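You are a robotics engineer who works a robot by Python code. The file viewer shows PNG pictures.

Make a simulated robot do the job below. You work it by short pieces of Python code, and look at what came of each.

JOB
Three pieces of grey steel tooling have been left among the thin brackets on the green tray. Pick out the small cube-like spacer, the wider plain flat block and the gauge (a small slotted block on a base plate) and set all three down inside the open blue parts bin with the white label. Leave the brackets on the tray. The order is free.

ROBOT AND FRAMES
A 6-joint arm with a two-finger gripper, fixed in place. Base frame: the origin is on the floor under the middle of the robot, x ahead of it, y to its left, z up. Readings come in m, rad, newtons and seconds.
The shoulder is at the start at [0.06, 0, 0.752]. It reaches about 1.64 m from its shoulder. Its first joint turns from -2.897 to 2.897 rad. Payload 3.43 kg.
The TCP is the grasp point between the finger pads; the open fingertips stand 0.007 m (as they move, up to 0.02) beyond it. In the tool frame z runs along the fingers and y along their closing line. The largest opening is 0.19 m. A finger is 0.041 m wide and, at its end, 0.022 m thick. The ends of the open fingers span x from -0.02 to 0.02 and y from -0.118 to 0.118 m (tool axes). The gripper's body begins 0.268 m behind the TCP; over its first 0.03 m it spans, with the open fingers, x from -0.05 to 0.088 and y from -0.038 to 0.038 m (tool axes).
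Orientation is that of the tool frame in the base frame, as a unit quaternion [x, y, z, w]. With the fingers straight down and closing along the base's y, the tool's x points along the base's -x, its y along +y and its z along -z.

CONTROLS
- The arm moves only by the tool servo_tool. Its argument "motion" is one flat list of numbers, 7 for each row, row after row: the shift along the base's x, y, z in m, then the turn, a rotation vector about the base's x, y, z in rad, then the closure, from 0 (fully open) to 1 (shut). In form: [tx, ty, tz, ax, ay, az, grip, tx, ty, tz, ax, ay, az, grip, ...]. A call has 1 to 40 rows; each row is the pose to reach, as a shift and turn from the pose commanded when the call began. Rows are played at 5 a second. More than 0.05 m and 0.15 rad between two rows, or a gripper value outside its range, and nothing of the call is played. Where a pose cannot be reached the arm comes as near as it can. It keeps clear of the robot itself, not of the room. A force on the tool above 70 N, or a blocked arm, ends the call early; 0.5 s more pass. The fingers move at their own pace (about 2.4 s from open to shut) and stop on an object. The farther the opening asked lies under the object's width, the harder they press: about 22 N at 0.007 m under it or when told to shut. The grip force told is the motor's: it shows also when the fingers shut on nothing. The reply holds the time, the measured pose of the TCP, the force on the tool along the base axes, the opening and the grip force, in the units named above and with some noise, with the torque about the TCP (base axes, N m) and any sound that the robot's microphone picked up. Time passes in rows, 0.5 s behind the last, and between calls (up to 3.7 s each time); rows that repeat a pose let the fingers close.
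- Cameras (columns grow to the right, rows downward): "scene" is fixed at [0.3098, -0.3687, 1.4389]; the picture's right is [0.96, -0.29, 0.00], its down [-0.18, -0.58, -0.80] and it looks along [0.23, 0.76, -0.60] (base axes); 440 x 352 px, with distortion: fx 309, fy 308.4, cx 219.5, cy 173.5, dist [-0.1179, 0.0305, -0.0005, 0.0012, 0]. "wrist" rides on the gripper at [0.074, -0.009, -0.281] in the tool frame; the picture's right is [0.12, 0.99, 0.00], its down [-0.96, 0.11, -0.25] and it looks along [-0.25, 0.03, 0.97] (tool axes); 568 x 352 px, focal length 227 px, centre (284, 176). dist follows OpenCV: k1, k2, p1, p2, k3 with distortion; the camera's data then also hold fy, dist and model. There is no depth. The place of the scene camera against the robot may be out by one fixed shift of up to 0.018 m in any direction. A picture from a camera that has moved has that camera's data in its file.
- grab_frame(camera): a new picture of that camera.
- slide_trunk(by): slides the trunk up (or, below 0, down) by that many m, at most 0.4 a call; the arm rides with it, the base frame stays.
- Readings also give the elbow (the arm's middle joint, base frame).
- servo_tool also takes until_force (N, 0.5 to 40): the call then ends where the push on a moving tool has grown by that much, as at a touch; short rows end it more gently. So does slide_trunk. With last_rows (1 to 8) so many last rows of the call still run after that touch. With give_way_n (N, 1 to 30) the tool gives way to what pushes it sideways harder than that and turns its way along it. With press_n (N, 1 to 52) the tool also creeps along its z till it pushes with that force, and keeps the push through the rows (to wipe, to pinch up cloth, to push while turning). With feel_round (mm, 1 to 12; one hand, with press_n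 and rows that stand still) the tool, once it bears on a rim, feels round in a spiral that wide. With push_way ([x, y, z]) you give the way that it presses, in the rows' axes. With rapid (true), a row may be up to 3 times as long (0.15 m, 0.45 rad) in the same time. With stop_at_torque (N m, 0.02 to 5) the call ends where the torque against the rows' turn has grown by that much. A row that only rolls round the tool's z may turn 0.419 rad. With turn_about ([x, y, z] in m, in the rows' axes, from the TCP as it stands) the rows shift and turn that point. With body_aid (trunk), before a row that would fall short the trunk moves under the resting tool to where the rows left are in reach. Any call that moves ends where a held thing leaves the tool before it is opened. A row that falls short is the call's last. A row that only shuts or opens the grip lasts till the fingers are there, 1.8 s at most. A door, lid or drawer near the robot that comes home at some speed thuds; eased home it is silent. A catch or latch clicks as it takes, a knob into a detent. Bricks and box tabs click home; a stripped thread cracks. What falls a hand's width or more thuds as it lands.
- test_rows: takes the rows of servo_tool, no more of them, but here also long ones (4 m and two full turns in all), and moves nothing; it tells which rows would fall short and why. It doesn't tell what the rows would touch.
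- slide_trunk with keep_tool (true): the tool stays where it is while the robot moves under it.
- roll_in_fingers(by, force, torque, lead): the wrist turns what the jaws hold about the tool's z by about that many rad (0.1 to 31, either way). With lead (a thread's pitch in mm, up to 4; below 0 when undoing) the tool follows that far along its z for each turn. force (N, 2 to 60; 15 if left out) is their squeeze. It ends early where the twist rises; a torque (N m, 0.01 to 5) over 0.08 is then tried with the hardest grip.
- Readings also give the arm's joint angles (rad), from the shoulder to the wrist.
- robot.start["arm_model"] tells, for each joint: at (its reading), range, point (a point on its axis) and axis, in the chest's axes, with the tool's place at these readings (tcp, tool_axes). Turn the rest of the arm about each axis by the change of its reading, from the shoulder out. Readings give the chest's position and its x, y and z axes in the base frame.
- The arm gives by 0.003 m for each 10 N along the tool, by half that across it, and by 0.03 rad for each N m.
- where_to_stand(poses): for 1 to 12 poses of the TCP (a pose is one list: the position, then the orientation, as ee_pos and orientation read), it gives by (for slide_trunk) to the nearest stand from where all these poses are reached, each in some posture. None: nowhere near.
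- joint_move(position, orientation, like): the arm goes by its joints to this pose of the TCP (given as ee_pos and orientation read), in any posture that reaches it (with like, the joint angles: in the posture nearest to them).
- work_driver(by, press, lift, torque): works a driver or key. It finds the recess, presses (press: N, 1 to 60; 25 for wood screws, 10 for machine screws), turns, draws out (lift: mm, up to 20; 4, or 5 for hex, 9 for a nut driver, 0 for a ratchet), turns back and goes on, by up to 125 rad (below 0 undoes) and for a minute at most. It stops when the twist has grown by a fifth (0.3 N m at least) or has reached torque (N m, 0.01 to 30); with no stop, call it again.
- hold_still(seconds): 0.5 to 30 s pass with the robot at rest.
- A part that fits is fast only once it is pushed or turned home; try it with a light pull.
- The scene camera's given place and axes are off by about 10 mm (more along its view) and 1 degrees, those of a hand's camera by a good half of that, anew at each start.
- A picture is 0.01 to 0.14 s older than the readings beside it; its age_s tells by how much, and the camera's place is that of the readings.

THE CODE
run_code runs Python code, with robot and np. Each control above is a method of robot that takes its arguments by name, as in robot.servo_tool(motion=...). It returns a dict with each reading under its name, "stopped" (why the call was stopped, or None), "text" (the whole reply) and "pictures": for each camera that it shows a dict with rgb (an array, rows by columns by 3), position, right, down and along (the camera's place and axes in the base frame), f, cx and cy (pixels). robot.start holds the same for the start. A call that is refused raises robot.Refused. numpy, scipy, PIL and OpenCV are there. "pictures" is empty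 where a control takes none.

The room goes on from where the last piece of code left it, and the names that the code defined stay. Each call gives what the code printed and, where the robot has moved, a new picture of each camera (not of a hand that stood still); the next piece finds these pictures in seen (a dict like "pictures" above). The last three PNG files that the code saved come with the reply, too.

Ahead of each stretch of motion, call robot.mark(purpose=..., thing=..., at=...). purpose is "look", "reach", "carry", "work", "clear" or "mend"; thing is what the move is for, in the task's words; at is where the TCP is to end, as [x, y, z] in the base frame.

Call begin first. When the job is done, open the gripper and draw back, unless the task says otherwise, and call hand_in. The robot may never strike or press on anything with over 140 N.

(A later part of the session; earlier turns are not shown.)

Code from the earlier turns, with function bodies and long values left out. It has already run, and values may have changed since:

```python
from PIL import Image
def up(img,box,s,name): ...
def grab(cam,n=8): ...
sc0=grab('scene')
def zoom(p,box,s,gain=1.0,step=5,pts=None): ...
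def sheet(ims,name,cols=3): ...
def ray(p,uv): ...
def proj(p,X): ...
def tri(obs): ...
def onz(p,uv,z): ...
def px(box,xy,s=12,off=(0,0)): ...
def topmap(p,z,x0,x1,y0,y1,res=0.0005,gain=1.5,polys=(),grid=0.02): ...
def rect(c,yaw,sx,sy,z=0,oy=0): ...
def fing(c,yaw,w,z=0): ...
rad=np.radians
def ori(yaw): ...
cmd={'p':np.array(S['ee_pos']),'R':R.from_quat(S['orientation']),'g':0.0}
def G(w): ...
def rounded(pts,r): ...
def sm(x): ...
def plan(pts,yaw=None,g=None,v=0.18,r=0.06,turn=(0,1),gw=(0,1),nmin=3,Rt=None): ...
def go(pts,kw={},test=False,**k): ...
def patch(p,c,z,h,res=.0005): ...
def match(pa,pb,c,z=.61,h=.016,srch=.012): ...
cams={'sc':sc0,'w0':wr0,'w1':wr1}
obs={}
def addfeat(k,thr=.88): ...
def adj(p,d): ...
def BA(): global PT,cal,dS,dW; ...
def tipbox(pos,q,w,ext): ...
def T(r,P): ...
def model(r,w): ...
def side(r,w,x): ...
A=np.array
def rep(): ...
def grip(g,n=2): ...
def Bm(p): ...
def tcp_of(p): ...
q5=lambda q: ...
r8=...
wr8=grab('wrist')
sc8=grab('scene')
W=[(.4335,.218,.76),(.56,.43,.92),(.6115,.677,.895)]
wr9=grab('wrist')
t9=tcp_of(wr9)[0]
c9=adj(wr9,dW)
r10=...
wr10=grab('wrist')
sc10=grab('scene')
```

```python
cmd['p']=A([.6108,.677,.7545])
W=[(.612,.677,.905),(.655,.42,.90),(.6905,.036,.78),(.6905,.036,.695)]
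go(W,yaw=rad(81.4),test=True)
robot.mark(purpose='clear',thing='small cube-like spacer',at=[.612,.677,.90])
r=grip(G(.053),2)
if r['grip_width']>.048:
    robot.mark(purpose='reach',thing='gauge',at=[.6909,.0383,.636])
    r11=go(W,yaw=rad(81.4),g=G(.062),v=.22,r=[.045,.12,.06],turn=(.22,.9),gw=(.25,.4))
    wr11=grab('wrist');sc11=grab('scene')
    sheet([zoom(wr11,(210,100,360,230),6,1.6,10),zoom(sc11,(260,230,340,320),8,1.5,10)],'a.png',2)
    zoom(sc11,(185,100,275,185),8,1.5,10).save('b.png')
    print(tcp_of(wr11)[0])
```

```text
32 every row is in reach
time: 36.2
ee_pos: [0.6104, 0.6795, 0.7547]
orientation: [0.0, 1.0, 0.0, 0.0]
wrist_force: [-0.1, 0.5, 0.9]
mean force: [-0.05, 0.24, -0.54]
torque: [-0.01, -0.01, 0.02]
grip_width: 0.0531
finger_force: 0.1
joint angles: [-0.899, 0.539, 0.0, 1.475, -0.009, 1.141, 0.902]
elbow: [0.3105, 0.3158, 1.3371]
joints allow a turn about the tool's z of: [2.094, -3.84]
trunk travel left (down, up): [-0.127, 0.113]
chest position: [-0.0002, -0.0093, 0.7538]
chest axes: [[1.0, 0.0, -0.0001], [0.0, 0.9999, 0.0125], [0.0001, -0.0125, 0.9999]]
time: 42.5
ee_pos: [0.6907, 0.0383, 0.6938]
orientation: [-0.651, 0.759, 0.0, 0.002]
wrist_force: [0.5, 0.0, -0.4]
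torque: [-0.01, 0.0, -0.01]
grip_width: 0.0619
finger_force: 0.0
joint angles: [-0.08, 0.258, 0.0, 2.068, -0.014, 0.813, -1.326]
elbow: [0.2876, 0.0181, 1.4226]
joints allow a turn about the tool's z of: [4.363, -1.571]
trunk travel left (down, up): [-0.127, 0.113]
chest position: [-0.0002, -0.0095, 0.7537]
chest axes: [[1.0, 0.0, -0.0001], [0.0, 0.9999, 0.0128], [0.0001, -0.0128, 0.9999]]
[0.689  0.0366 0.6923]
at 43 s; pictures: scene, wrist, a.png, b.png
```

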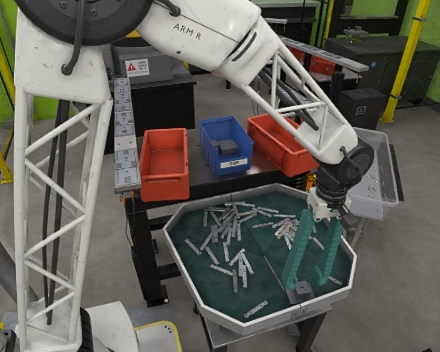

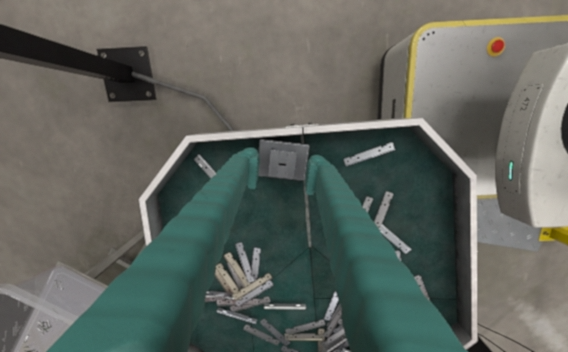

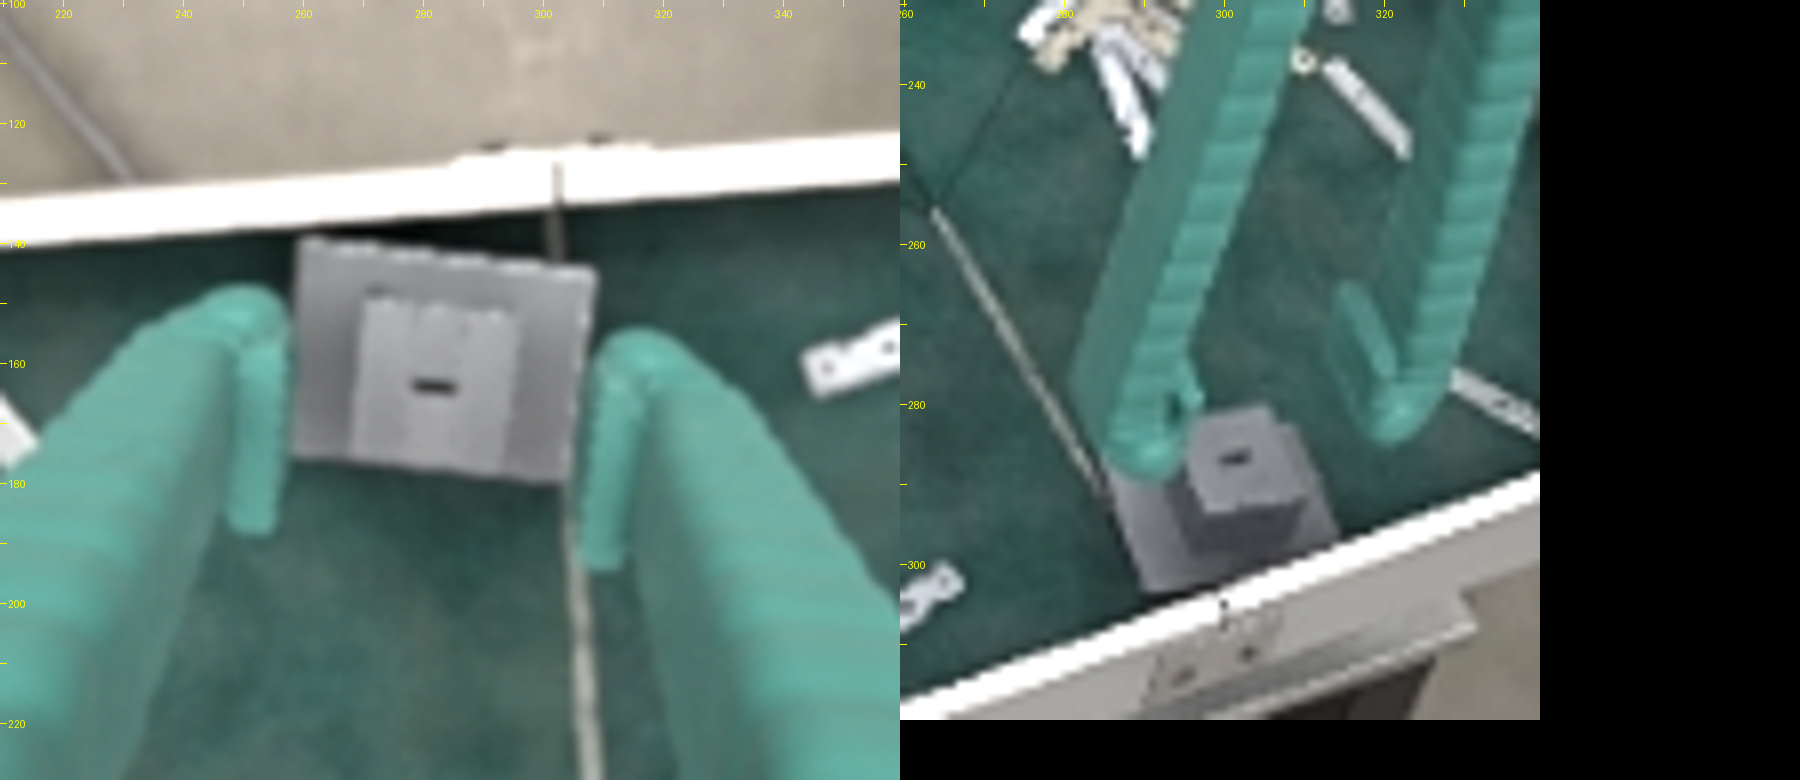

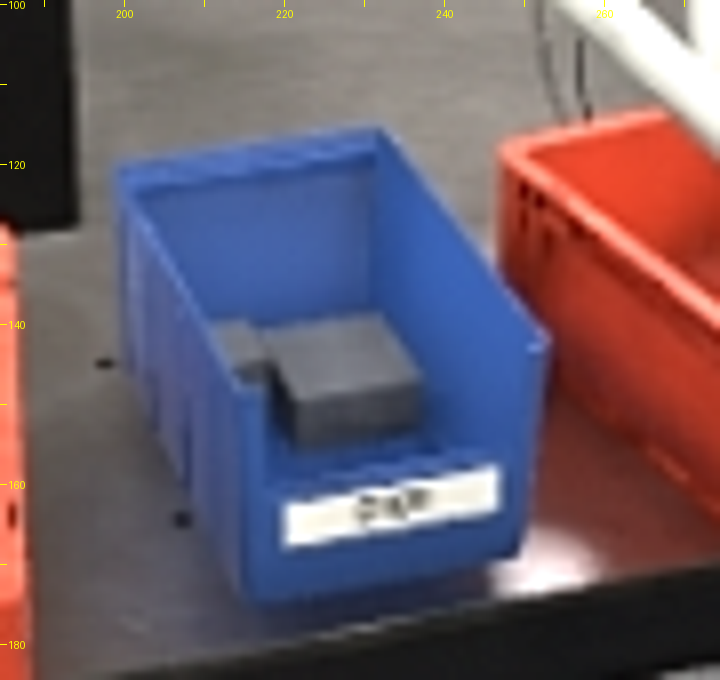

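```python
cams['w11']=wr11
for i,q in enumerate([(520,312),(507,473),(350,458),(361,296),(573,484),(597,268),(289,456)]): obs[('gauge',i)]['w11']=px((210,100),q,6)
addfeat('w11',.95)
BA();rep()
for i in range(7):print(PT[('gauge',i)])
c=np.mean([PT[('gauge',i)] for i in range(4)],0)
sheet([topmap(cal['w11'],z,.61,.77,-.04,.12,.00025,polys=fing(c,rad(81.4),.06)) for z in(.612,c[2])],'a.png',2)
```

```text
w11 0 0.94 [  7. -12.] | w11 1 0.91 [  6.5 -12. ] | w11 2 0.98 [  6. -12.] | w11 3 0.94 [  6.5 -12. ] | w11 4 0.18 [-12.    4.5] | w11 5 0.64 [-12.  -10.5] | w11 6 0.18 [ 12. -12.] | w11 7 0.86 [  7. -12.] | w11 8 -0.24 [-12. -12.] | w11 9 0.88 [12.  1.] | w11 10 0.65 [-12.    6.5] | w11 11 0.89 [  5.5 -12. ] | w11 12 0.93 [  4. -12.] | w11 13 0.74 [12. 10.] | w11 14 0.77 [  5.5 -12. ] | w11 15 0.8 [  3. -12.] | w11 16 0.29 [-12.   1.] | w11 17 0.31 [-8.5  4. ] | 
rms 0.5774873509570482 dS [0.0024 0.0072 0.0082 0.0034 0.0072 0.0002] dW [ 0.0026  0.0083  0.0006 -0.0013 -0.0054  0.0099] sd pt [0.0008 0.0009 0.0021]
cube [0.4337 0.2186 0.6524] 0.0399 0.0407 115.5 24.9
block [0.6573 0.1724 0.637 ] 0.0701 0.0698 82.3 -7.2
gauge [0.6918 0.0376 0.6426] 0.0415 0.0393 82.6 -8.3
bin [0.6495 0.6395 0.8405] 0.1463 0.2317 0.1 -89.9
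brackets z [0.6047 0.6052 0.6084 0.6061 0.6065 0.605  0.6051 0.6067 0.6061 0.6054
 0.6049 0.6048 0.6052 0.6059 0.6055 0.6054 0.6035 0.6072]
[0.6698 0.02   0.6436]
[0.6749 0.0609 0.6421]
[0.7141 0.0554 0.641 ]
[0.7085 0.0142 0.6437]
[0.6562 0.0731 0.6118]
[0.6477 0.0137 0.6126]
[0.7344 0.0617 0.6098]
at 43 s; pictures: a.png
```

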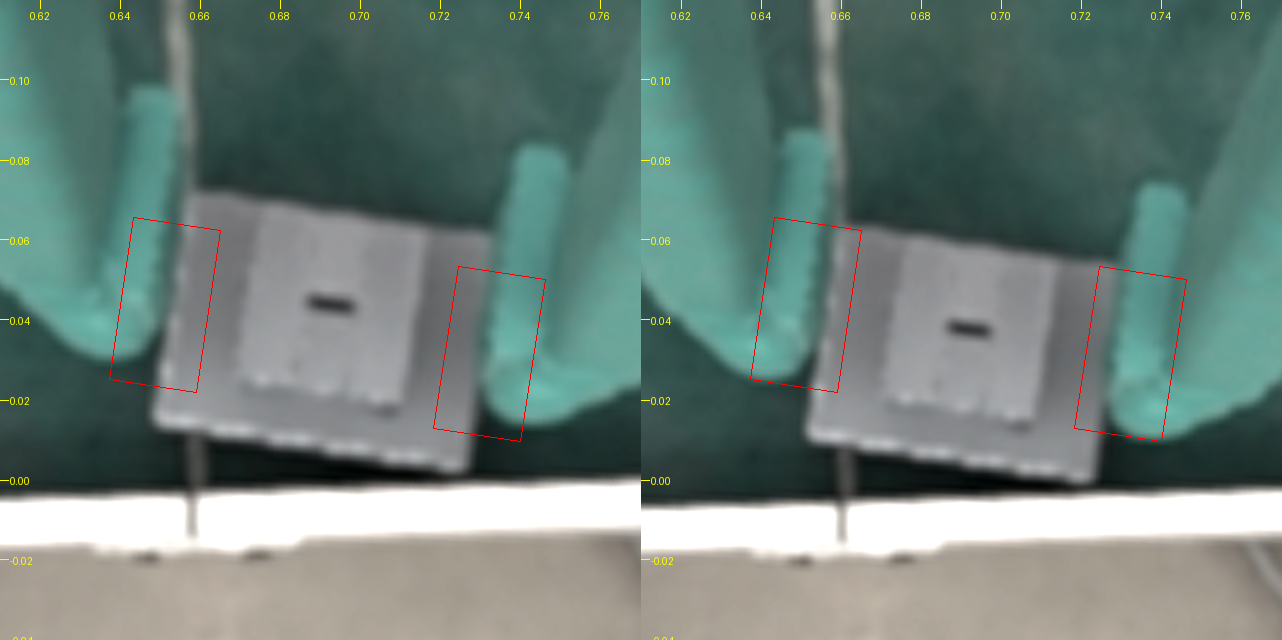

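```python
robot.mark(purpose='reach',thing='gauge',at=[.6918,.039,.6355])
r12=go([(.6922,.0375,.6375)],yaw=rad(81.7),v=.08)
if not r12['stopped'] and np.linalg.norm(r12['wrist_force'])<3:
    r12=grip(G(.02),2)
wr12=grab('wrist');sc12=grab('scene')
sheet([zoom(wr12,(210,100,360,230),6,1.6,10),zoom(sc12,(260,230,340,320),8,1.5,10)],'a.png',2)
print(tcp_of(wr12)[0])
```

```text
time: 43.9
ee_pos: [0.6926, 0.0396, 0.6353]
orientation: [-0.654, 0.757, -0.001, 0.001]
wrist_force: [-0.4, 0.8, 0.1]
torque: [0.0, 0.01, 0.07]
grip_width: 0.0619
finger_force: 0.1
joint angles: [-0.084, 0.318, 0.0, 2.122, -0.021, 0.7, -1.328]
elbow: [0.3255, 0.0188, 1.4098]
joints allow a turn about the tool's z of: [4.363, -1.571]
trunk travel left (down, up): [-0.127, 0.113]
chest position: [-0.0003, -0.0095, 0.7538]
chest axes: [[1.0, 0.0, 0.0], [0.0, 0.9999, 0.0128], [0.0, -0.0128, 0.9999]]
time: 45.2
ee_pos: [0.6924, 0.0395, 0.6358]
orientation: [-0.654, 0.757, 0.001, 0.001]
wrist_force: [-2.3, -0.5, 3.2]
mean force: [-0.85, 0.48, 1.5]
torque: [-0.01, 0.13, -0.05]
grip_width: 0.0386
finger_force: 21.8
joint angles: [-0.082, 0.318, 0.0, 2.119, -0.014, 0.705, -1.333]
elbow: [0.3255, 0.0188, 1.4098]
joints allow a turn about the tool's z of: [4.363, -1.571]
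trunk travel left (down, up): [-0.127, 0.113]
chest position: [-0.0003, -0.0095, 0.7538]
chest axes: [[1.0, 0.0, 0.0], [0.0, 0.9999, 0.0128], [0.0, -0.0128, 0.9999]]
[0.6911 0.0395 0.6353]
at 45 s; pictures: scene, wrist, a.png
```

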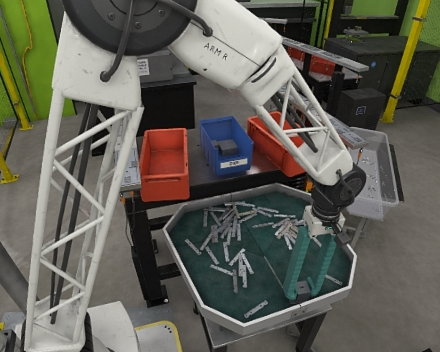

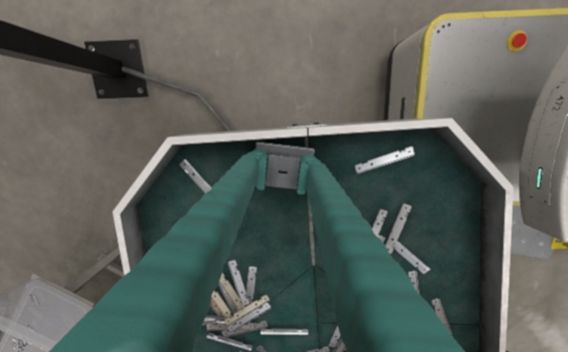

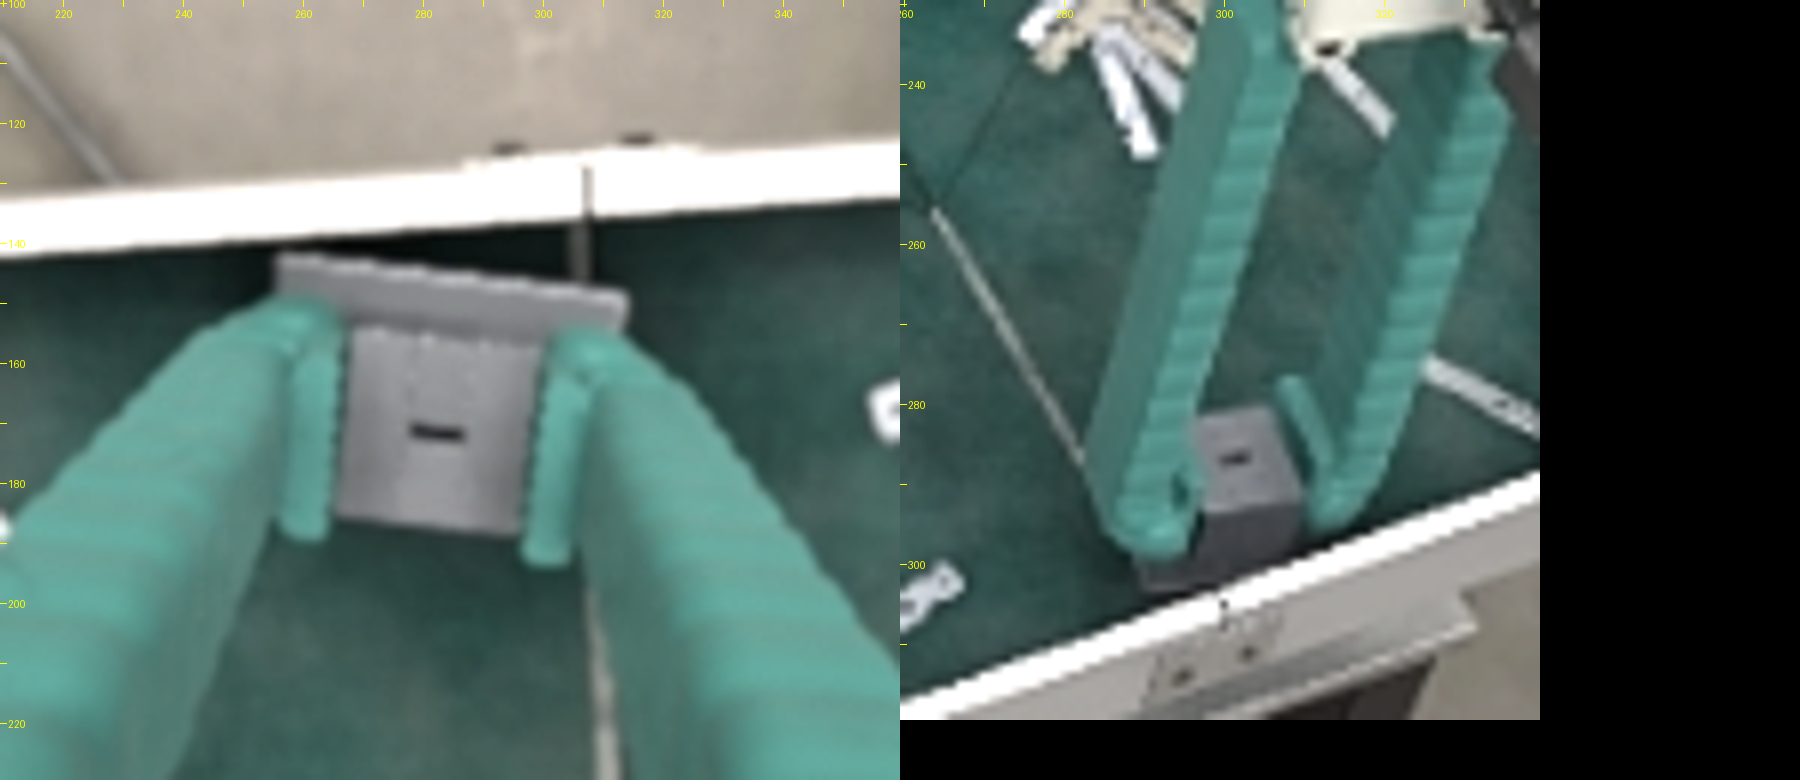

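```python
robot.mark(purpose='carry',thing='gauge',at=[.648,.586,.753])
W=[(.692,.044,.75),(.662,.38,.915),(.648,.5835,.895)]
r13=go(W,yaw=rad(90),v=.2,r=[.07,.12],turn=(.15,.85))
wr13=grab('wrist');sc13=grab('scene')
zoom(wr13,(190,90,380,290),5,1.5,10).save('a.png')
t13=tcp_of(wr13)[0];print(t13)
c13=adj(wr13,dW)
sheet([topmap(c13,z,.55,.75,.50,.78,.0004,polys=fing(t13,np.pi/2,.052)+[rect(t13-[0,.002,0],0,.08,.06)]) for z in(.724,.79,.841)],'b.png')
```

```text
time: 50.1
ee_pos: [0.6495, 0.5851, 0.8932]
orientation: [-0.707, 0.707, -0.001, 0.0]
wrist_force: [0.9, 0.3, -7.0]
torque: [-0.01, 0.05, -0.03]
grip_width: 0.0386
finger_force: 22.1
joint angles: [-0.798, 0.422, 0.0, 1.393, -0.012, 1.335, -0.77]
elbow: [0.2913, 0.2355, 1.3769]
joints allow a turn about the tool's z of: [3.665, -2.094]
trunk travel left (down, up): [-0.127, 0.113]
chest position: [-0.0002, -0.0092, 0.7537]
chest axes: [[1.0, 0.0, -0.0002], [0.0, 0.9999, 0.0123], [0.0002, -0.0123, 0.9999]]
[0.6475 0.5844 0.8927]
at 50 s; pictures: scene, wrist, a.png, b.png
```

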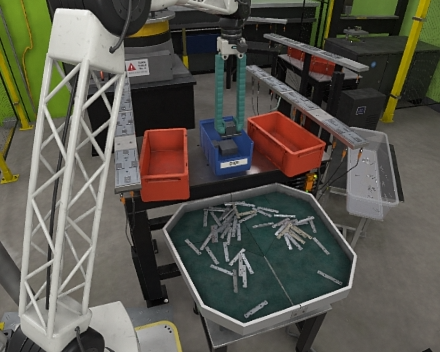

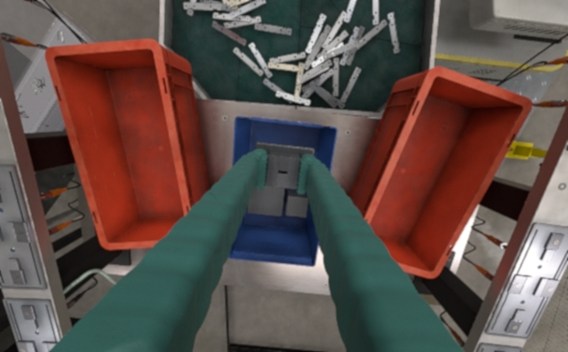

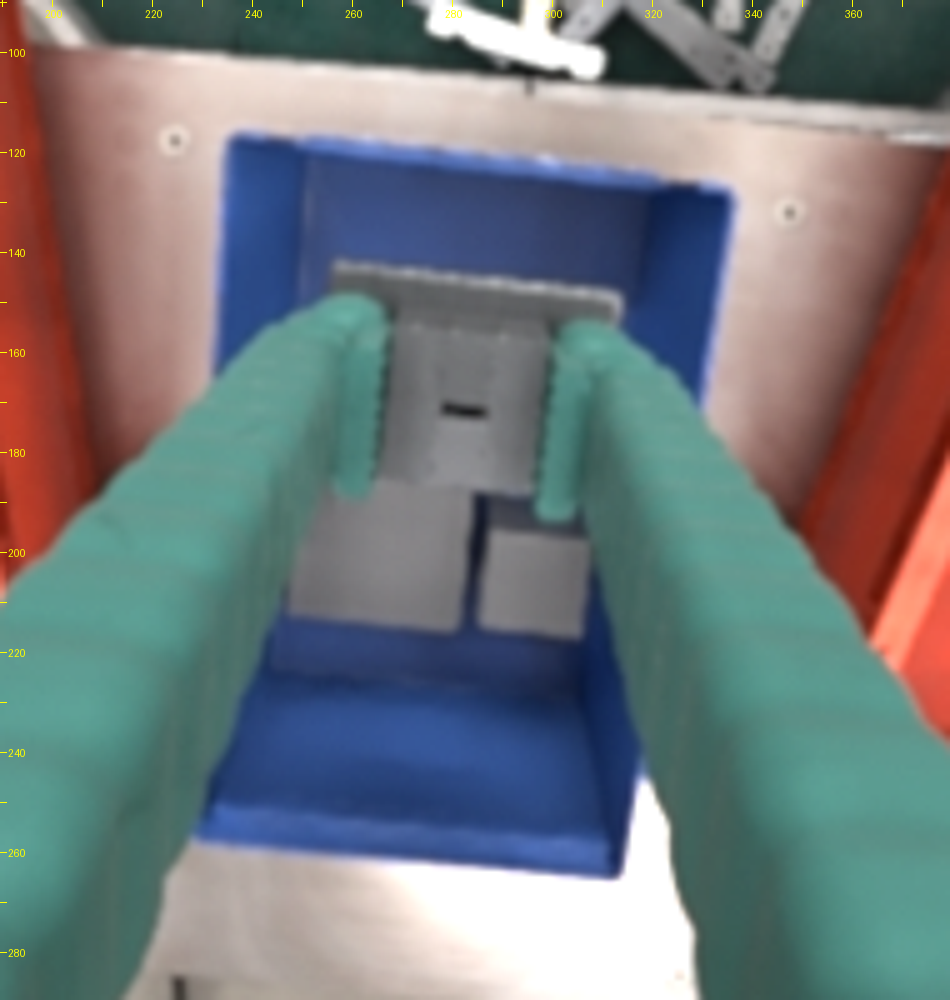

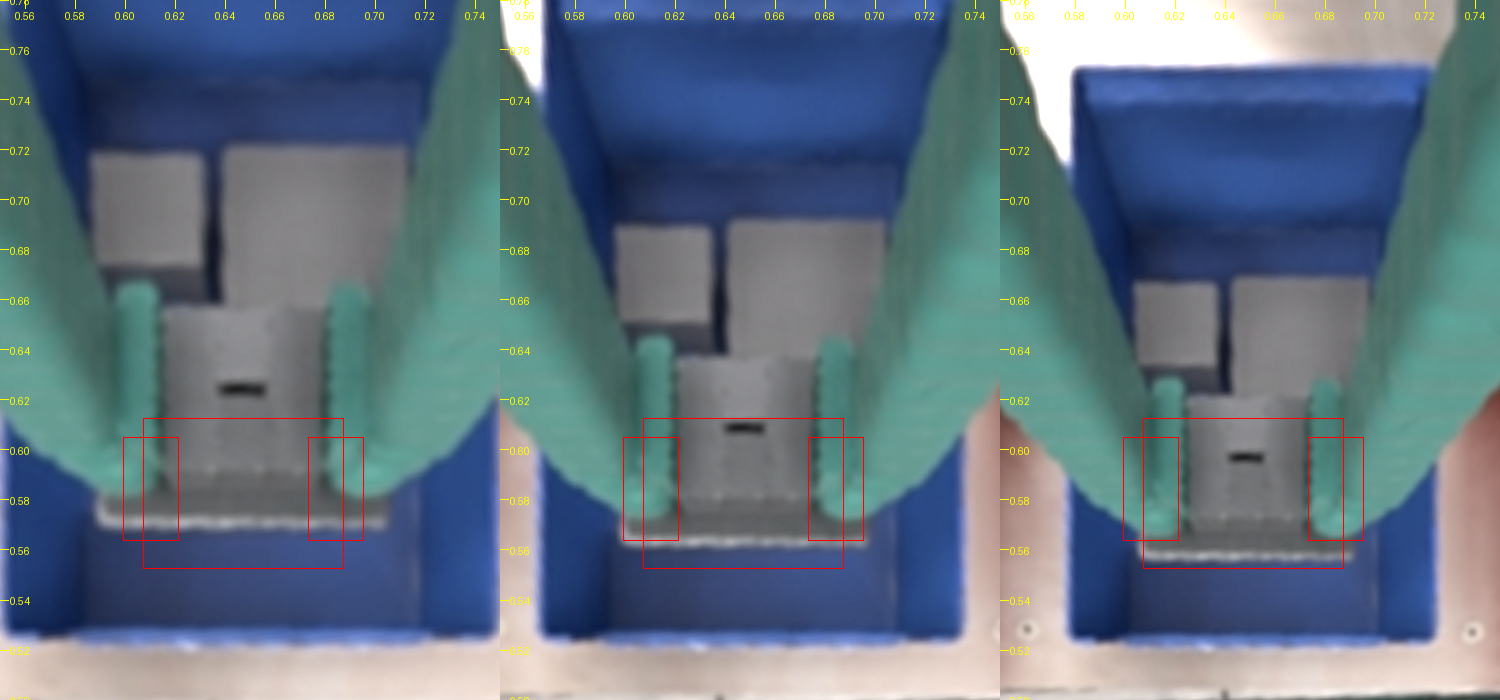

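```python
r14=go([(.649,.585,.765)],v=.11)
if not r14['stopped'] and abs(r14['wrist_force'][2]+6.7)<3:
    r14=go([(.649,.585,.747)],v=.02,kw=dict(until_force=6))
wr14=grab('wrist');sc14=grab('scene')
sheet([zoom(wr14,(170,90,400,290),4,1.5,10),zoom(sc14,(185,90,275,185),8,1.5,10)],'a.png',2)
print(tcp_of(wr14)[0])
```

```text
time: 52.1
ee_pos: [0.649, 0.5887, 0.7656]
orientation: [-0.706, 0.708, -0.001, 0.0]
wrist_force: [-0.4, -0.3, -7.6]
torque: [0.0, -0.03, 0.02]
grip_width: 0.0386
finger_force: 21.7
joint angles: [-0.798, 0.471, 0.0, 1.569, -0.012, 1.11, -0.766]
elbow: [0.3117, 0.2605, 1.3612]
joints allow a turn about the tool's z of: [3.665, -2.094]
trunk travel left (down, up): [-0.127, 0.113]
chest position: [-0.0002, -0.0092, 0.7538]
chest axes: [[1.0, 0.0, -0.0002], [0.0, 0.9999, 0.0124], [0.0002, -0.0124, 0.9999]]
time: 53.9
ee_pos: [0.649, 0.5883, 0.754]
orientation: [-0.706, 0.708, -0.001, 0.0]
wrist_force: [0.2, -0.8, -7.4]
torque: [-0.01, 0.05, -0.02]
grip_width: 0.0386
finger_force: 21.4
joint angles: [-0.798, 0.478, 0.0, 1.581, -0.012, 1.091, -0.766]
elbow: [0.319, 0.2624, 1.3585]
joints allow a turn about the tool's z of: [3.665, -2.094]
trunk travel left (down, up): [-0.127, 0.113]
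chest position: [-0.0001, -0.0092, 0.7536]
chest axes: [[1.0, 0.0, -0.0002], [0.0, 0.9999, 0.0124], [0.0002, -0.0124, 0.9999]]
stopped in row 7: the force on the tool changed by as much as was asked; the commanded pose now lies on the row's line, as far along as the tool got
[0.6484 0.5881 0.7529]
at 54 s; pictures: scene, wrist, a.png
```

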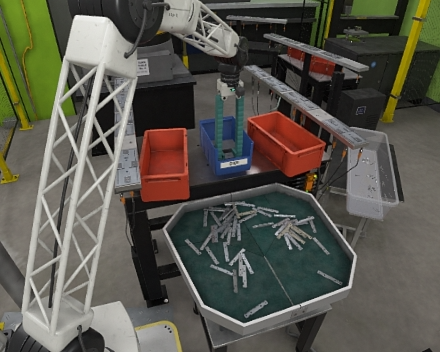

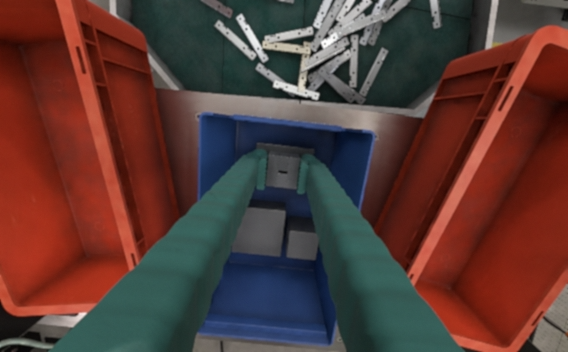

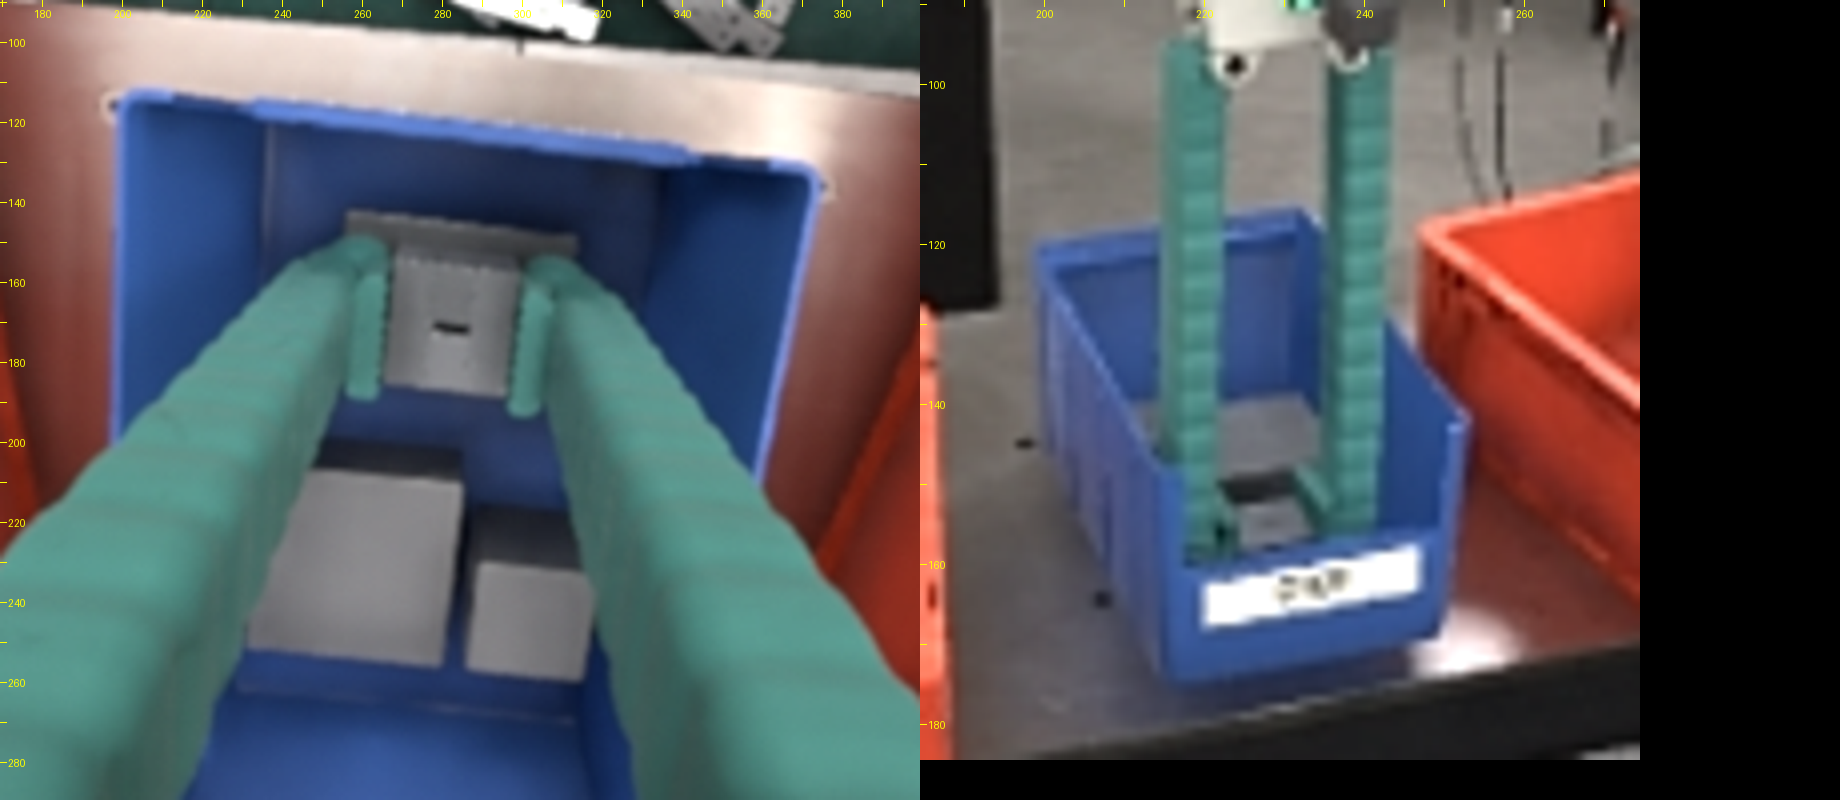

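```python
cmd['p']=A([.649,.585,.7545])
robot.mark(purpose='clear',thing='gauge',at=[.649,.585,1.0])
r=grip(G(.056),2)
if r['grip_width']>.05:
    r15=go([(.649,.585,1.0)],g=0.0,v=.15,gw=(.5,.95))
wr15=grab('wrist');sc15=grab('scene')
zoom(wr15,(200,90,370,260),5,1.5,10).save('a.png')
sheet([zoom(p,(130,100,370,345),4,1.2,10) for p in(sc0,sc15)],'b.png',2)
d=np.abs(sc15['f32']-sc0['f32']).max(2)[100:345,130:370]
Image.fromarray(np.clip(d*4,0,255).astype(np.uint8)).resize((720,735)).save('c.png')
```

```text
time: 54.9
ee_pos: [0.6493, 0.5884, 0.7536]
orientation: [-0.706, 0.708, -0.001, 0.0]
wrist_force: [0.3, -0.1, 0.0]
mean force: [0.05, 0.01, -1.16]
torque: [-0.03, 0.02, -0.04]
grip_width: 0.0555
finger_force: 0.0
joint angles: [-0.798, 0.478, 0.0, 1.581, -0.012, 1.089, -0.768]
elbow: [0.319, 0.2624, 1.3585]
joints allow a turn about the tool's z of: [3.665, -2.094]
trunk travel left (down, up): [-0.127, 0.113]
chest position: [-0.0002, -0.0093, 0.7538]
chest axes: [[1.0, 0.0, -0.0001], [0.0, 0.9999, 0.0125], [0.0001, -0.0125, 0.9999]]
time: 57.7
ee_pos: [0.6488, 0.5871, 0.9991]
orientation: [-0.707, 0.707, -0.002, 0.0]
wrist_force: [-0.2, -0.3, 0.0]
torque: [-0.04, 0.0, 0.0]
grip_width: 0.1841
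finger_force: 0.0
joint angles: [-0.803, 0.417, 0.0, 1.197, -0.016, 1.534, -0.768]
elbow: [0.2891, 0.2377, 1.382]
joints allow a turn about the tool's z of: [3.665, -2.094]
trunk travel left (down, up): [-0.127, 0.113]
chest position: [-0.0003, -0.0093, 0.7538]
chest axes: [[1.0, 0.0, -0.0001], [0.0, 0.9999, 0.0125], [0.0001, -0.0125, 0.9999]]
at 58 s; pictures: scene, wrist, a.png, b.png, c.png
```

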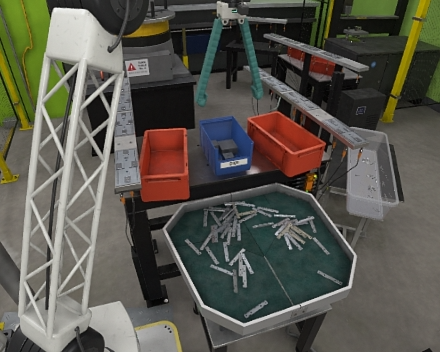

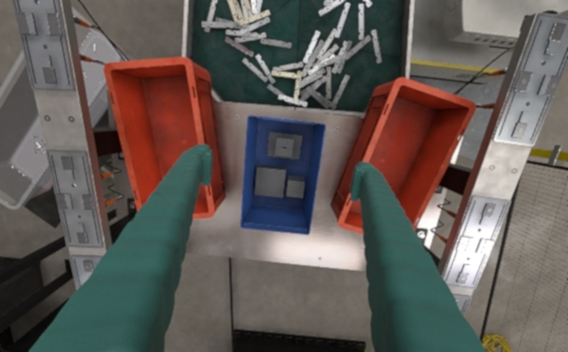

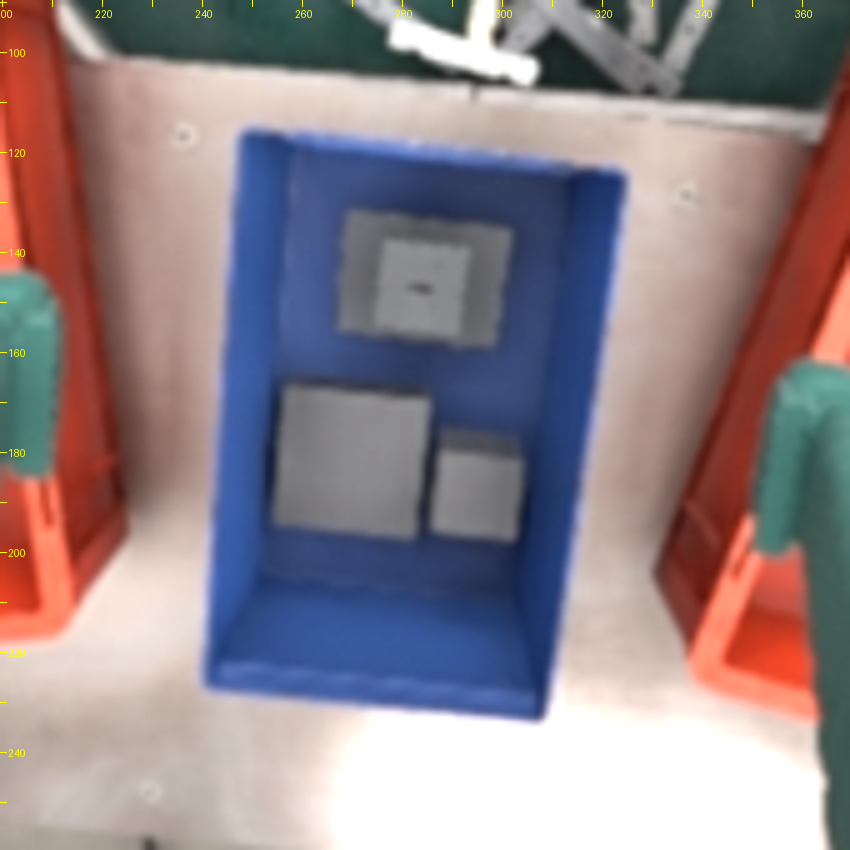

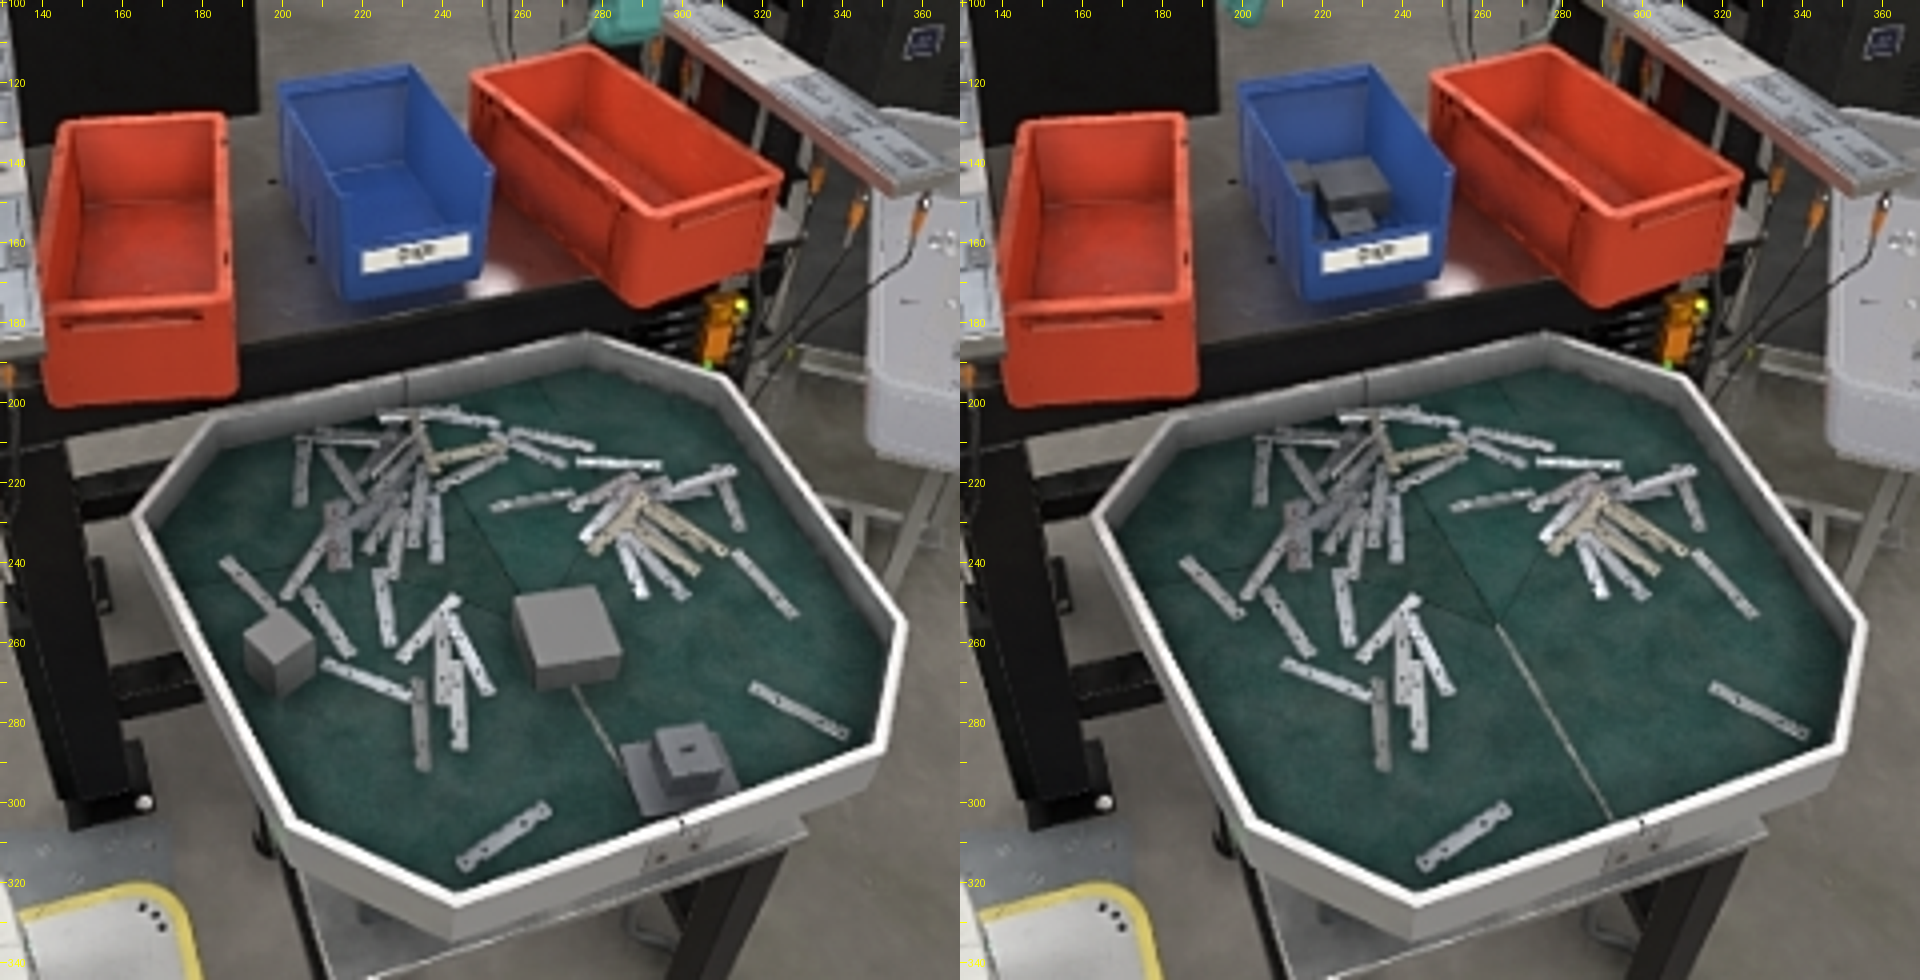

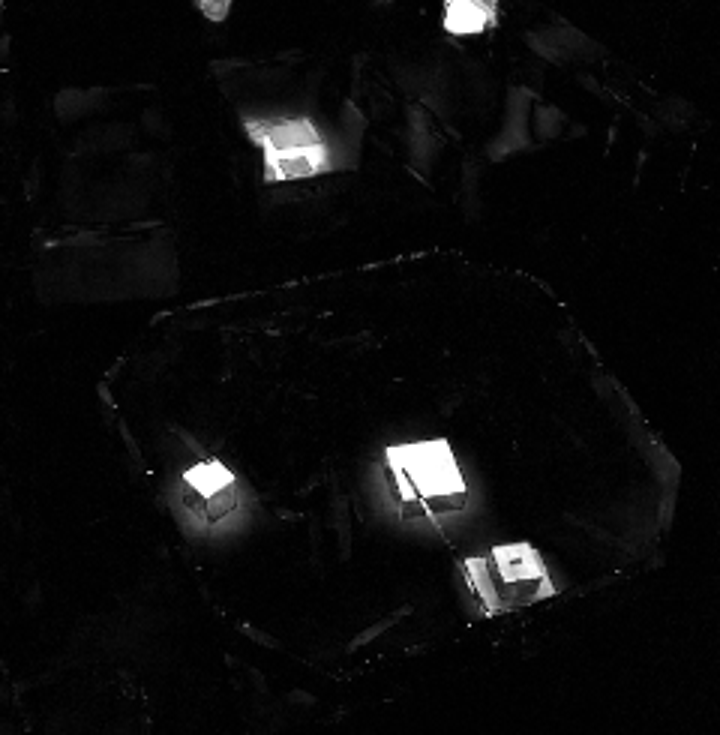

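Request:
hand_in()

```text
Handed in.
```

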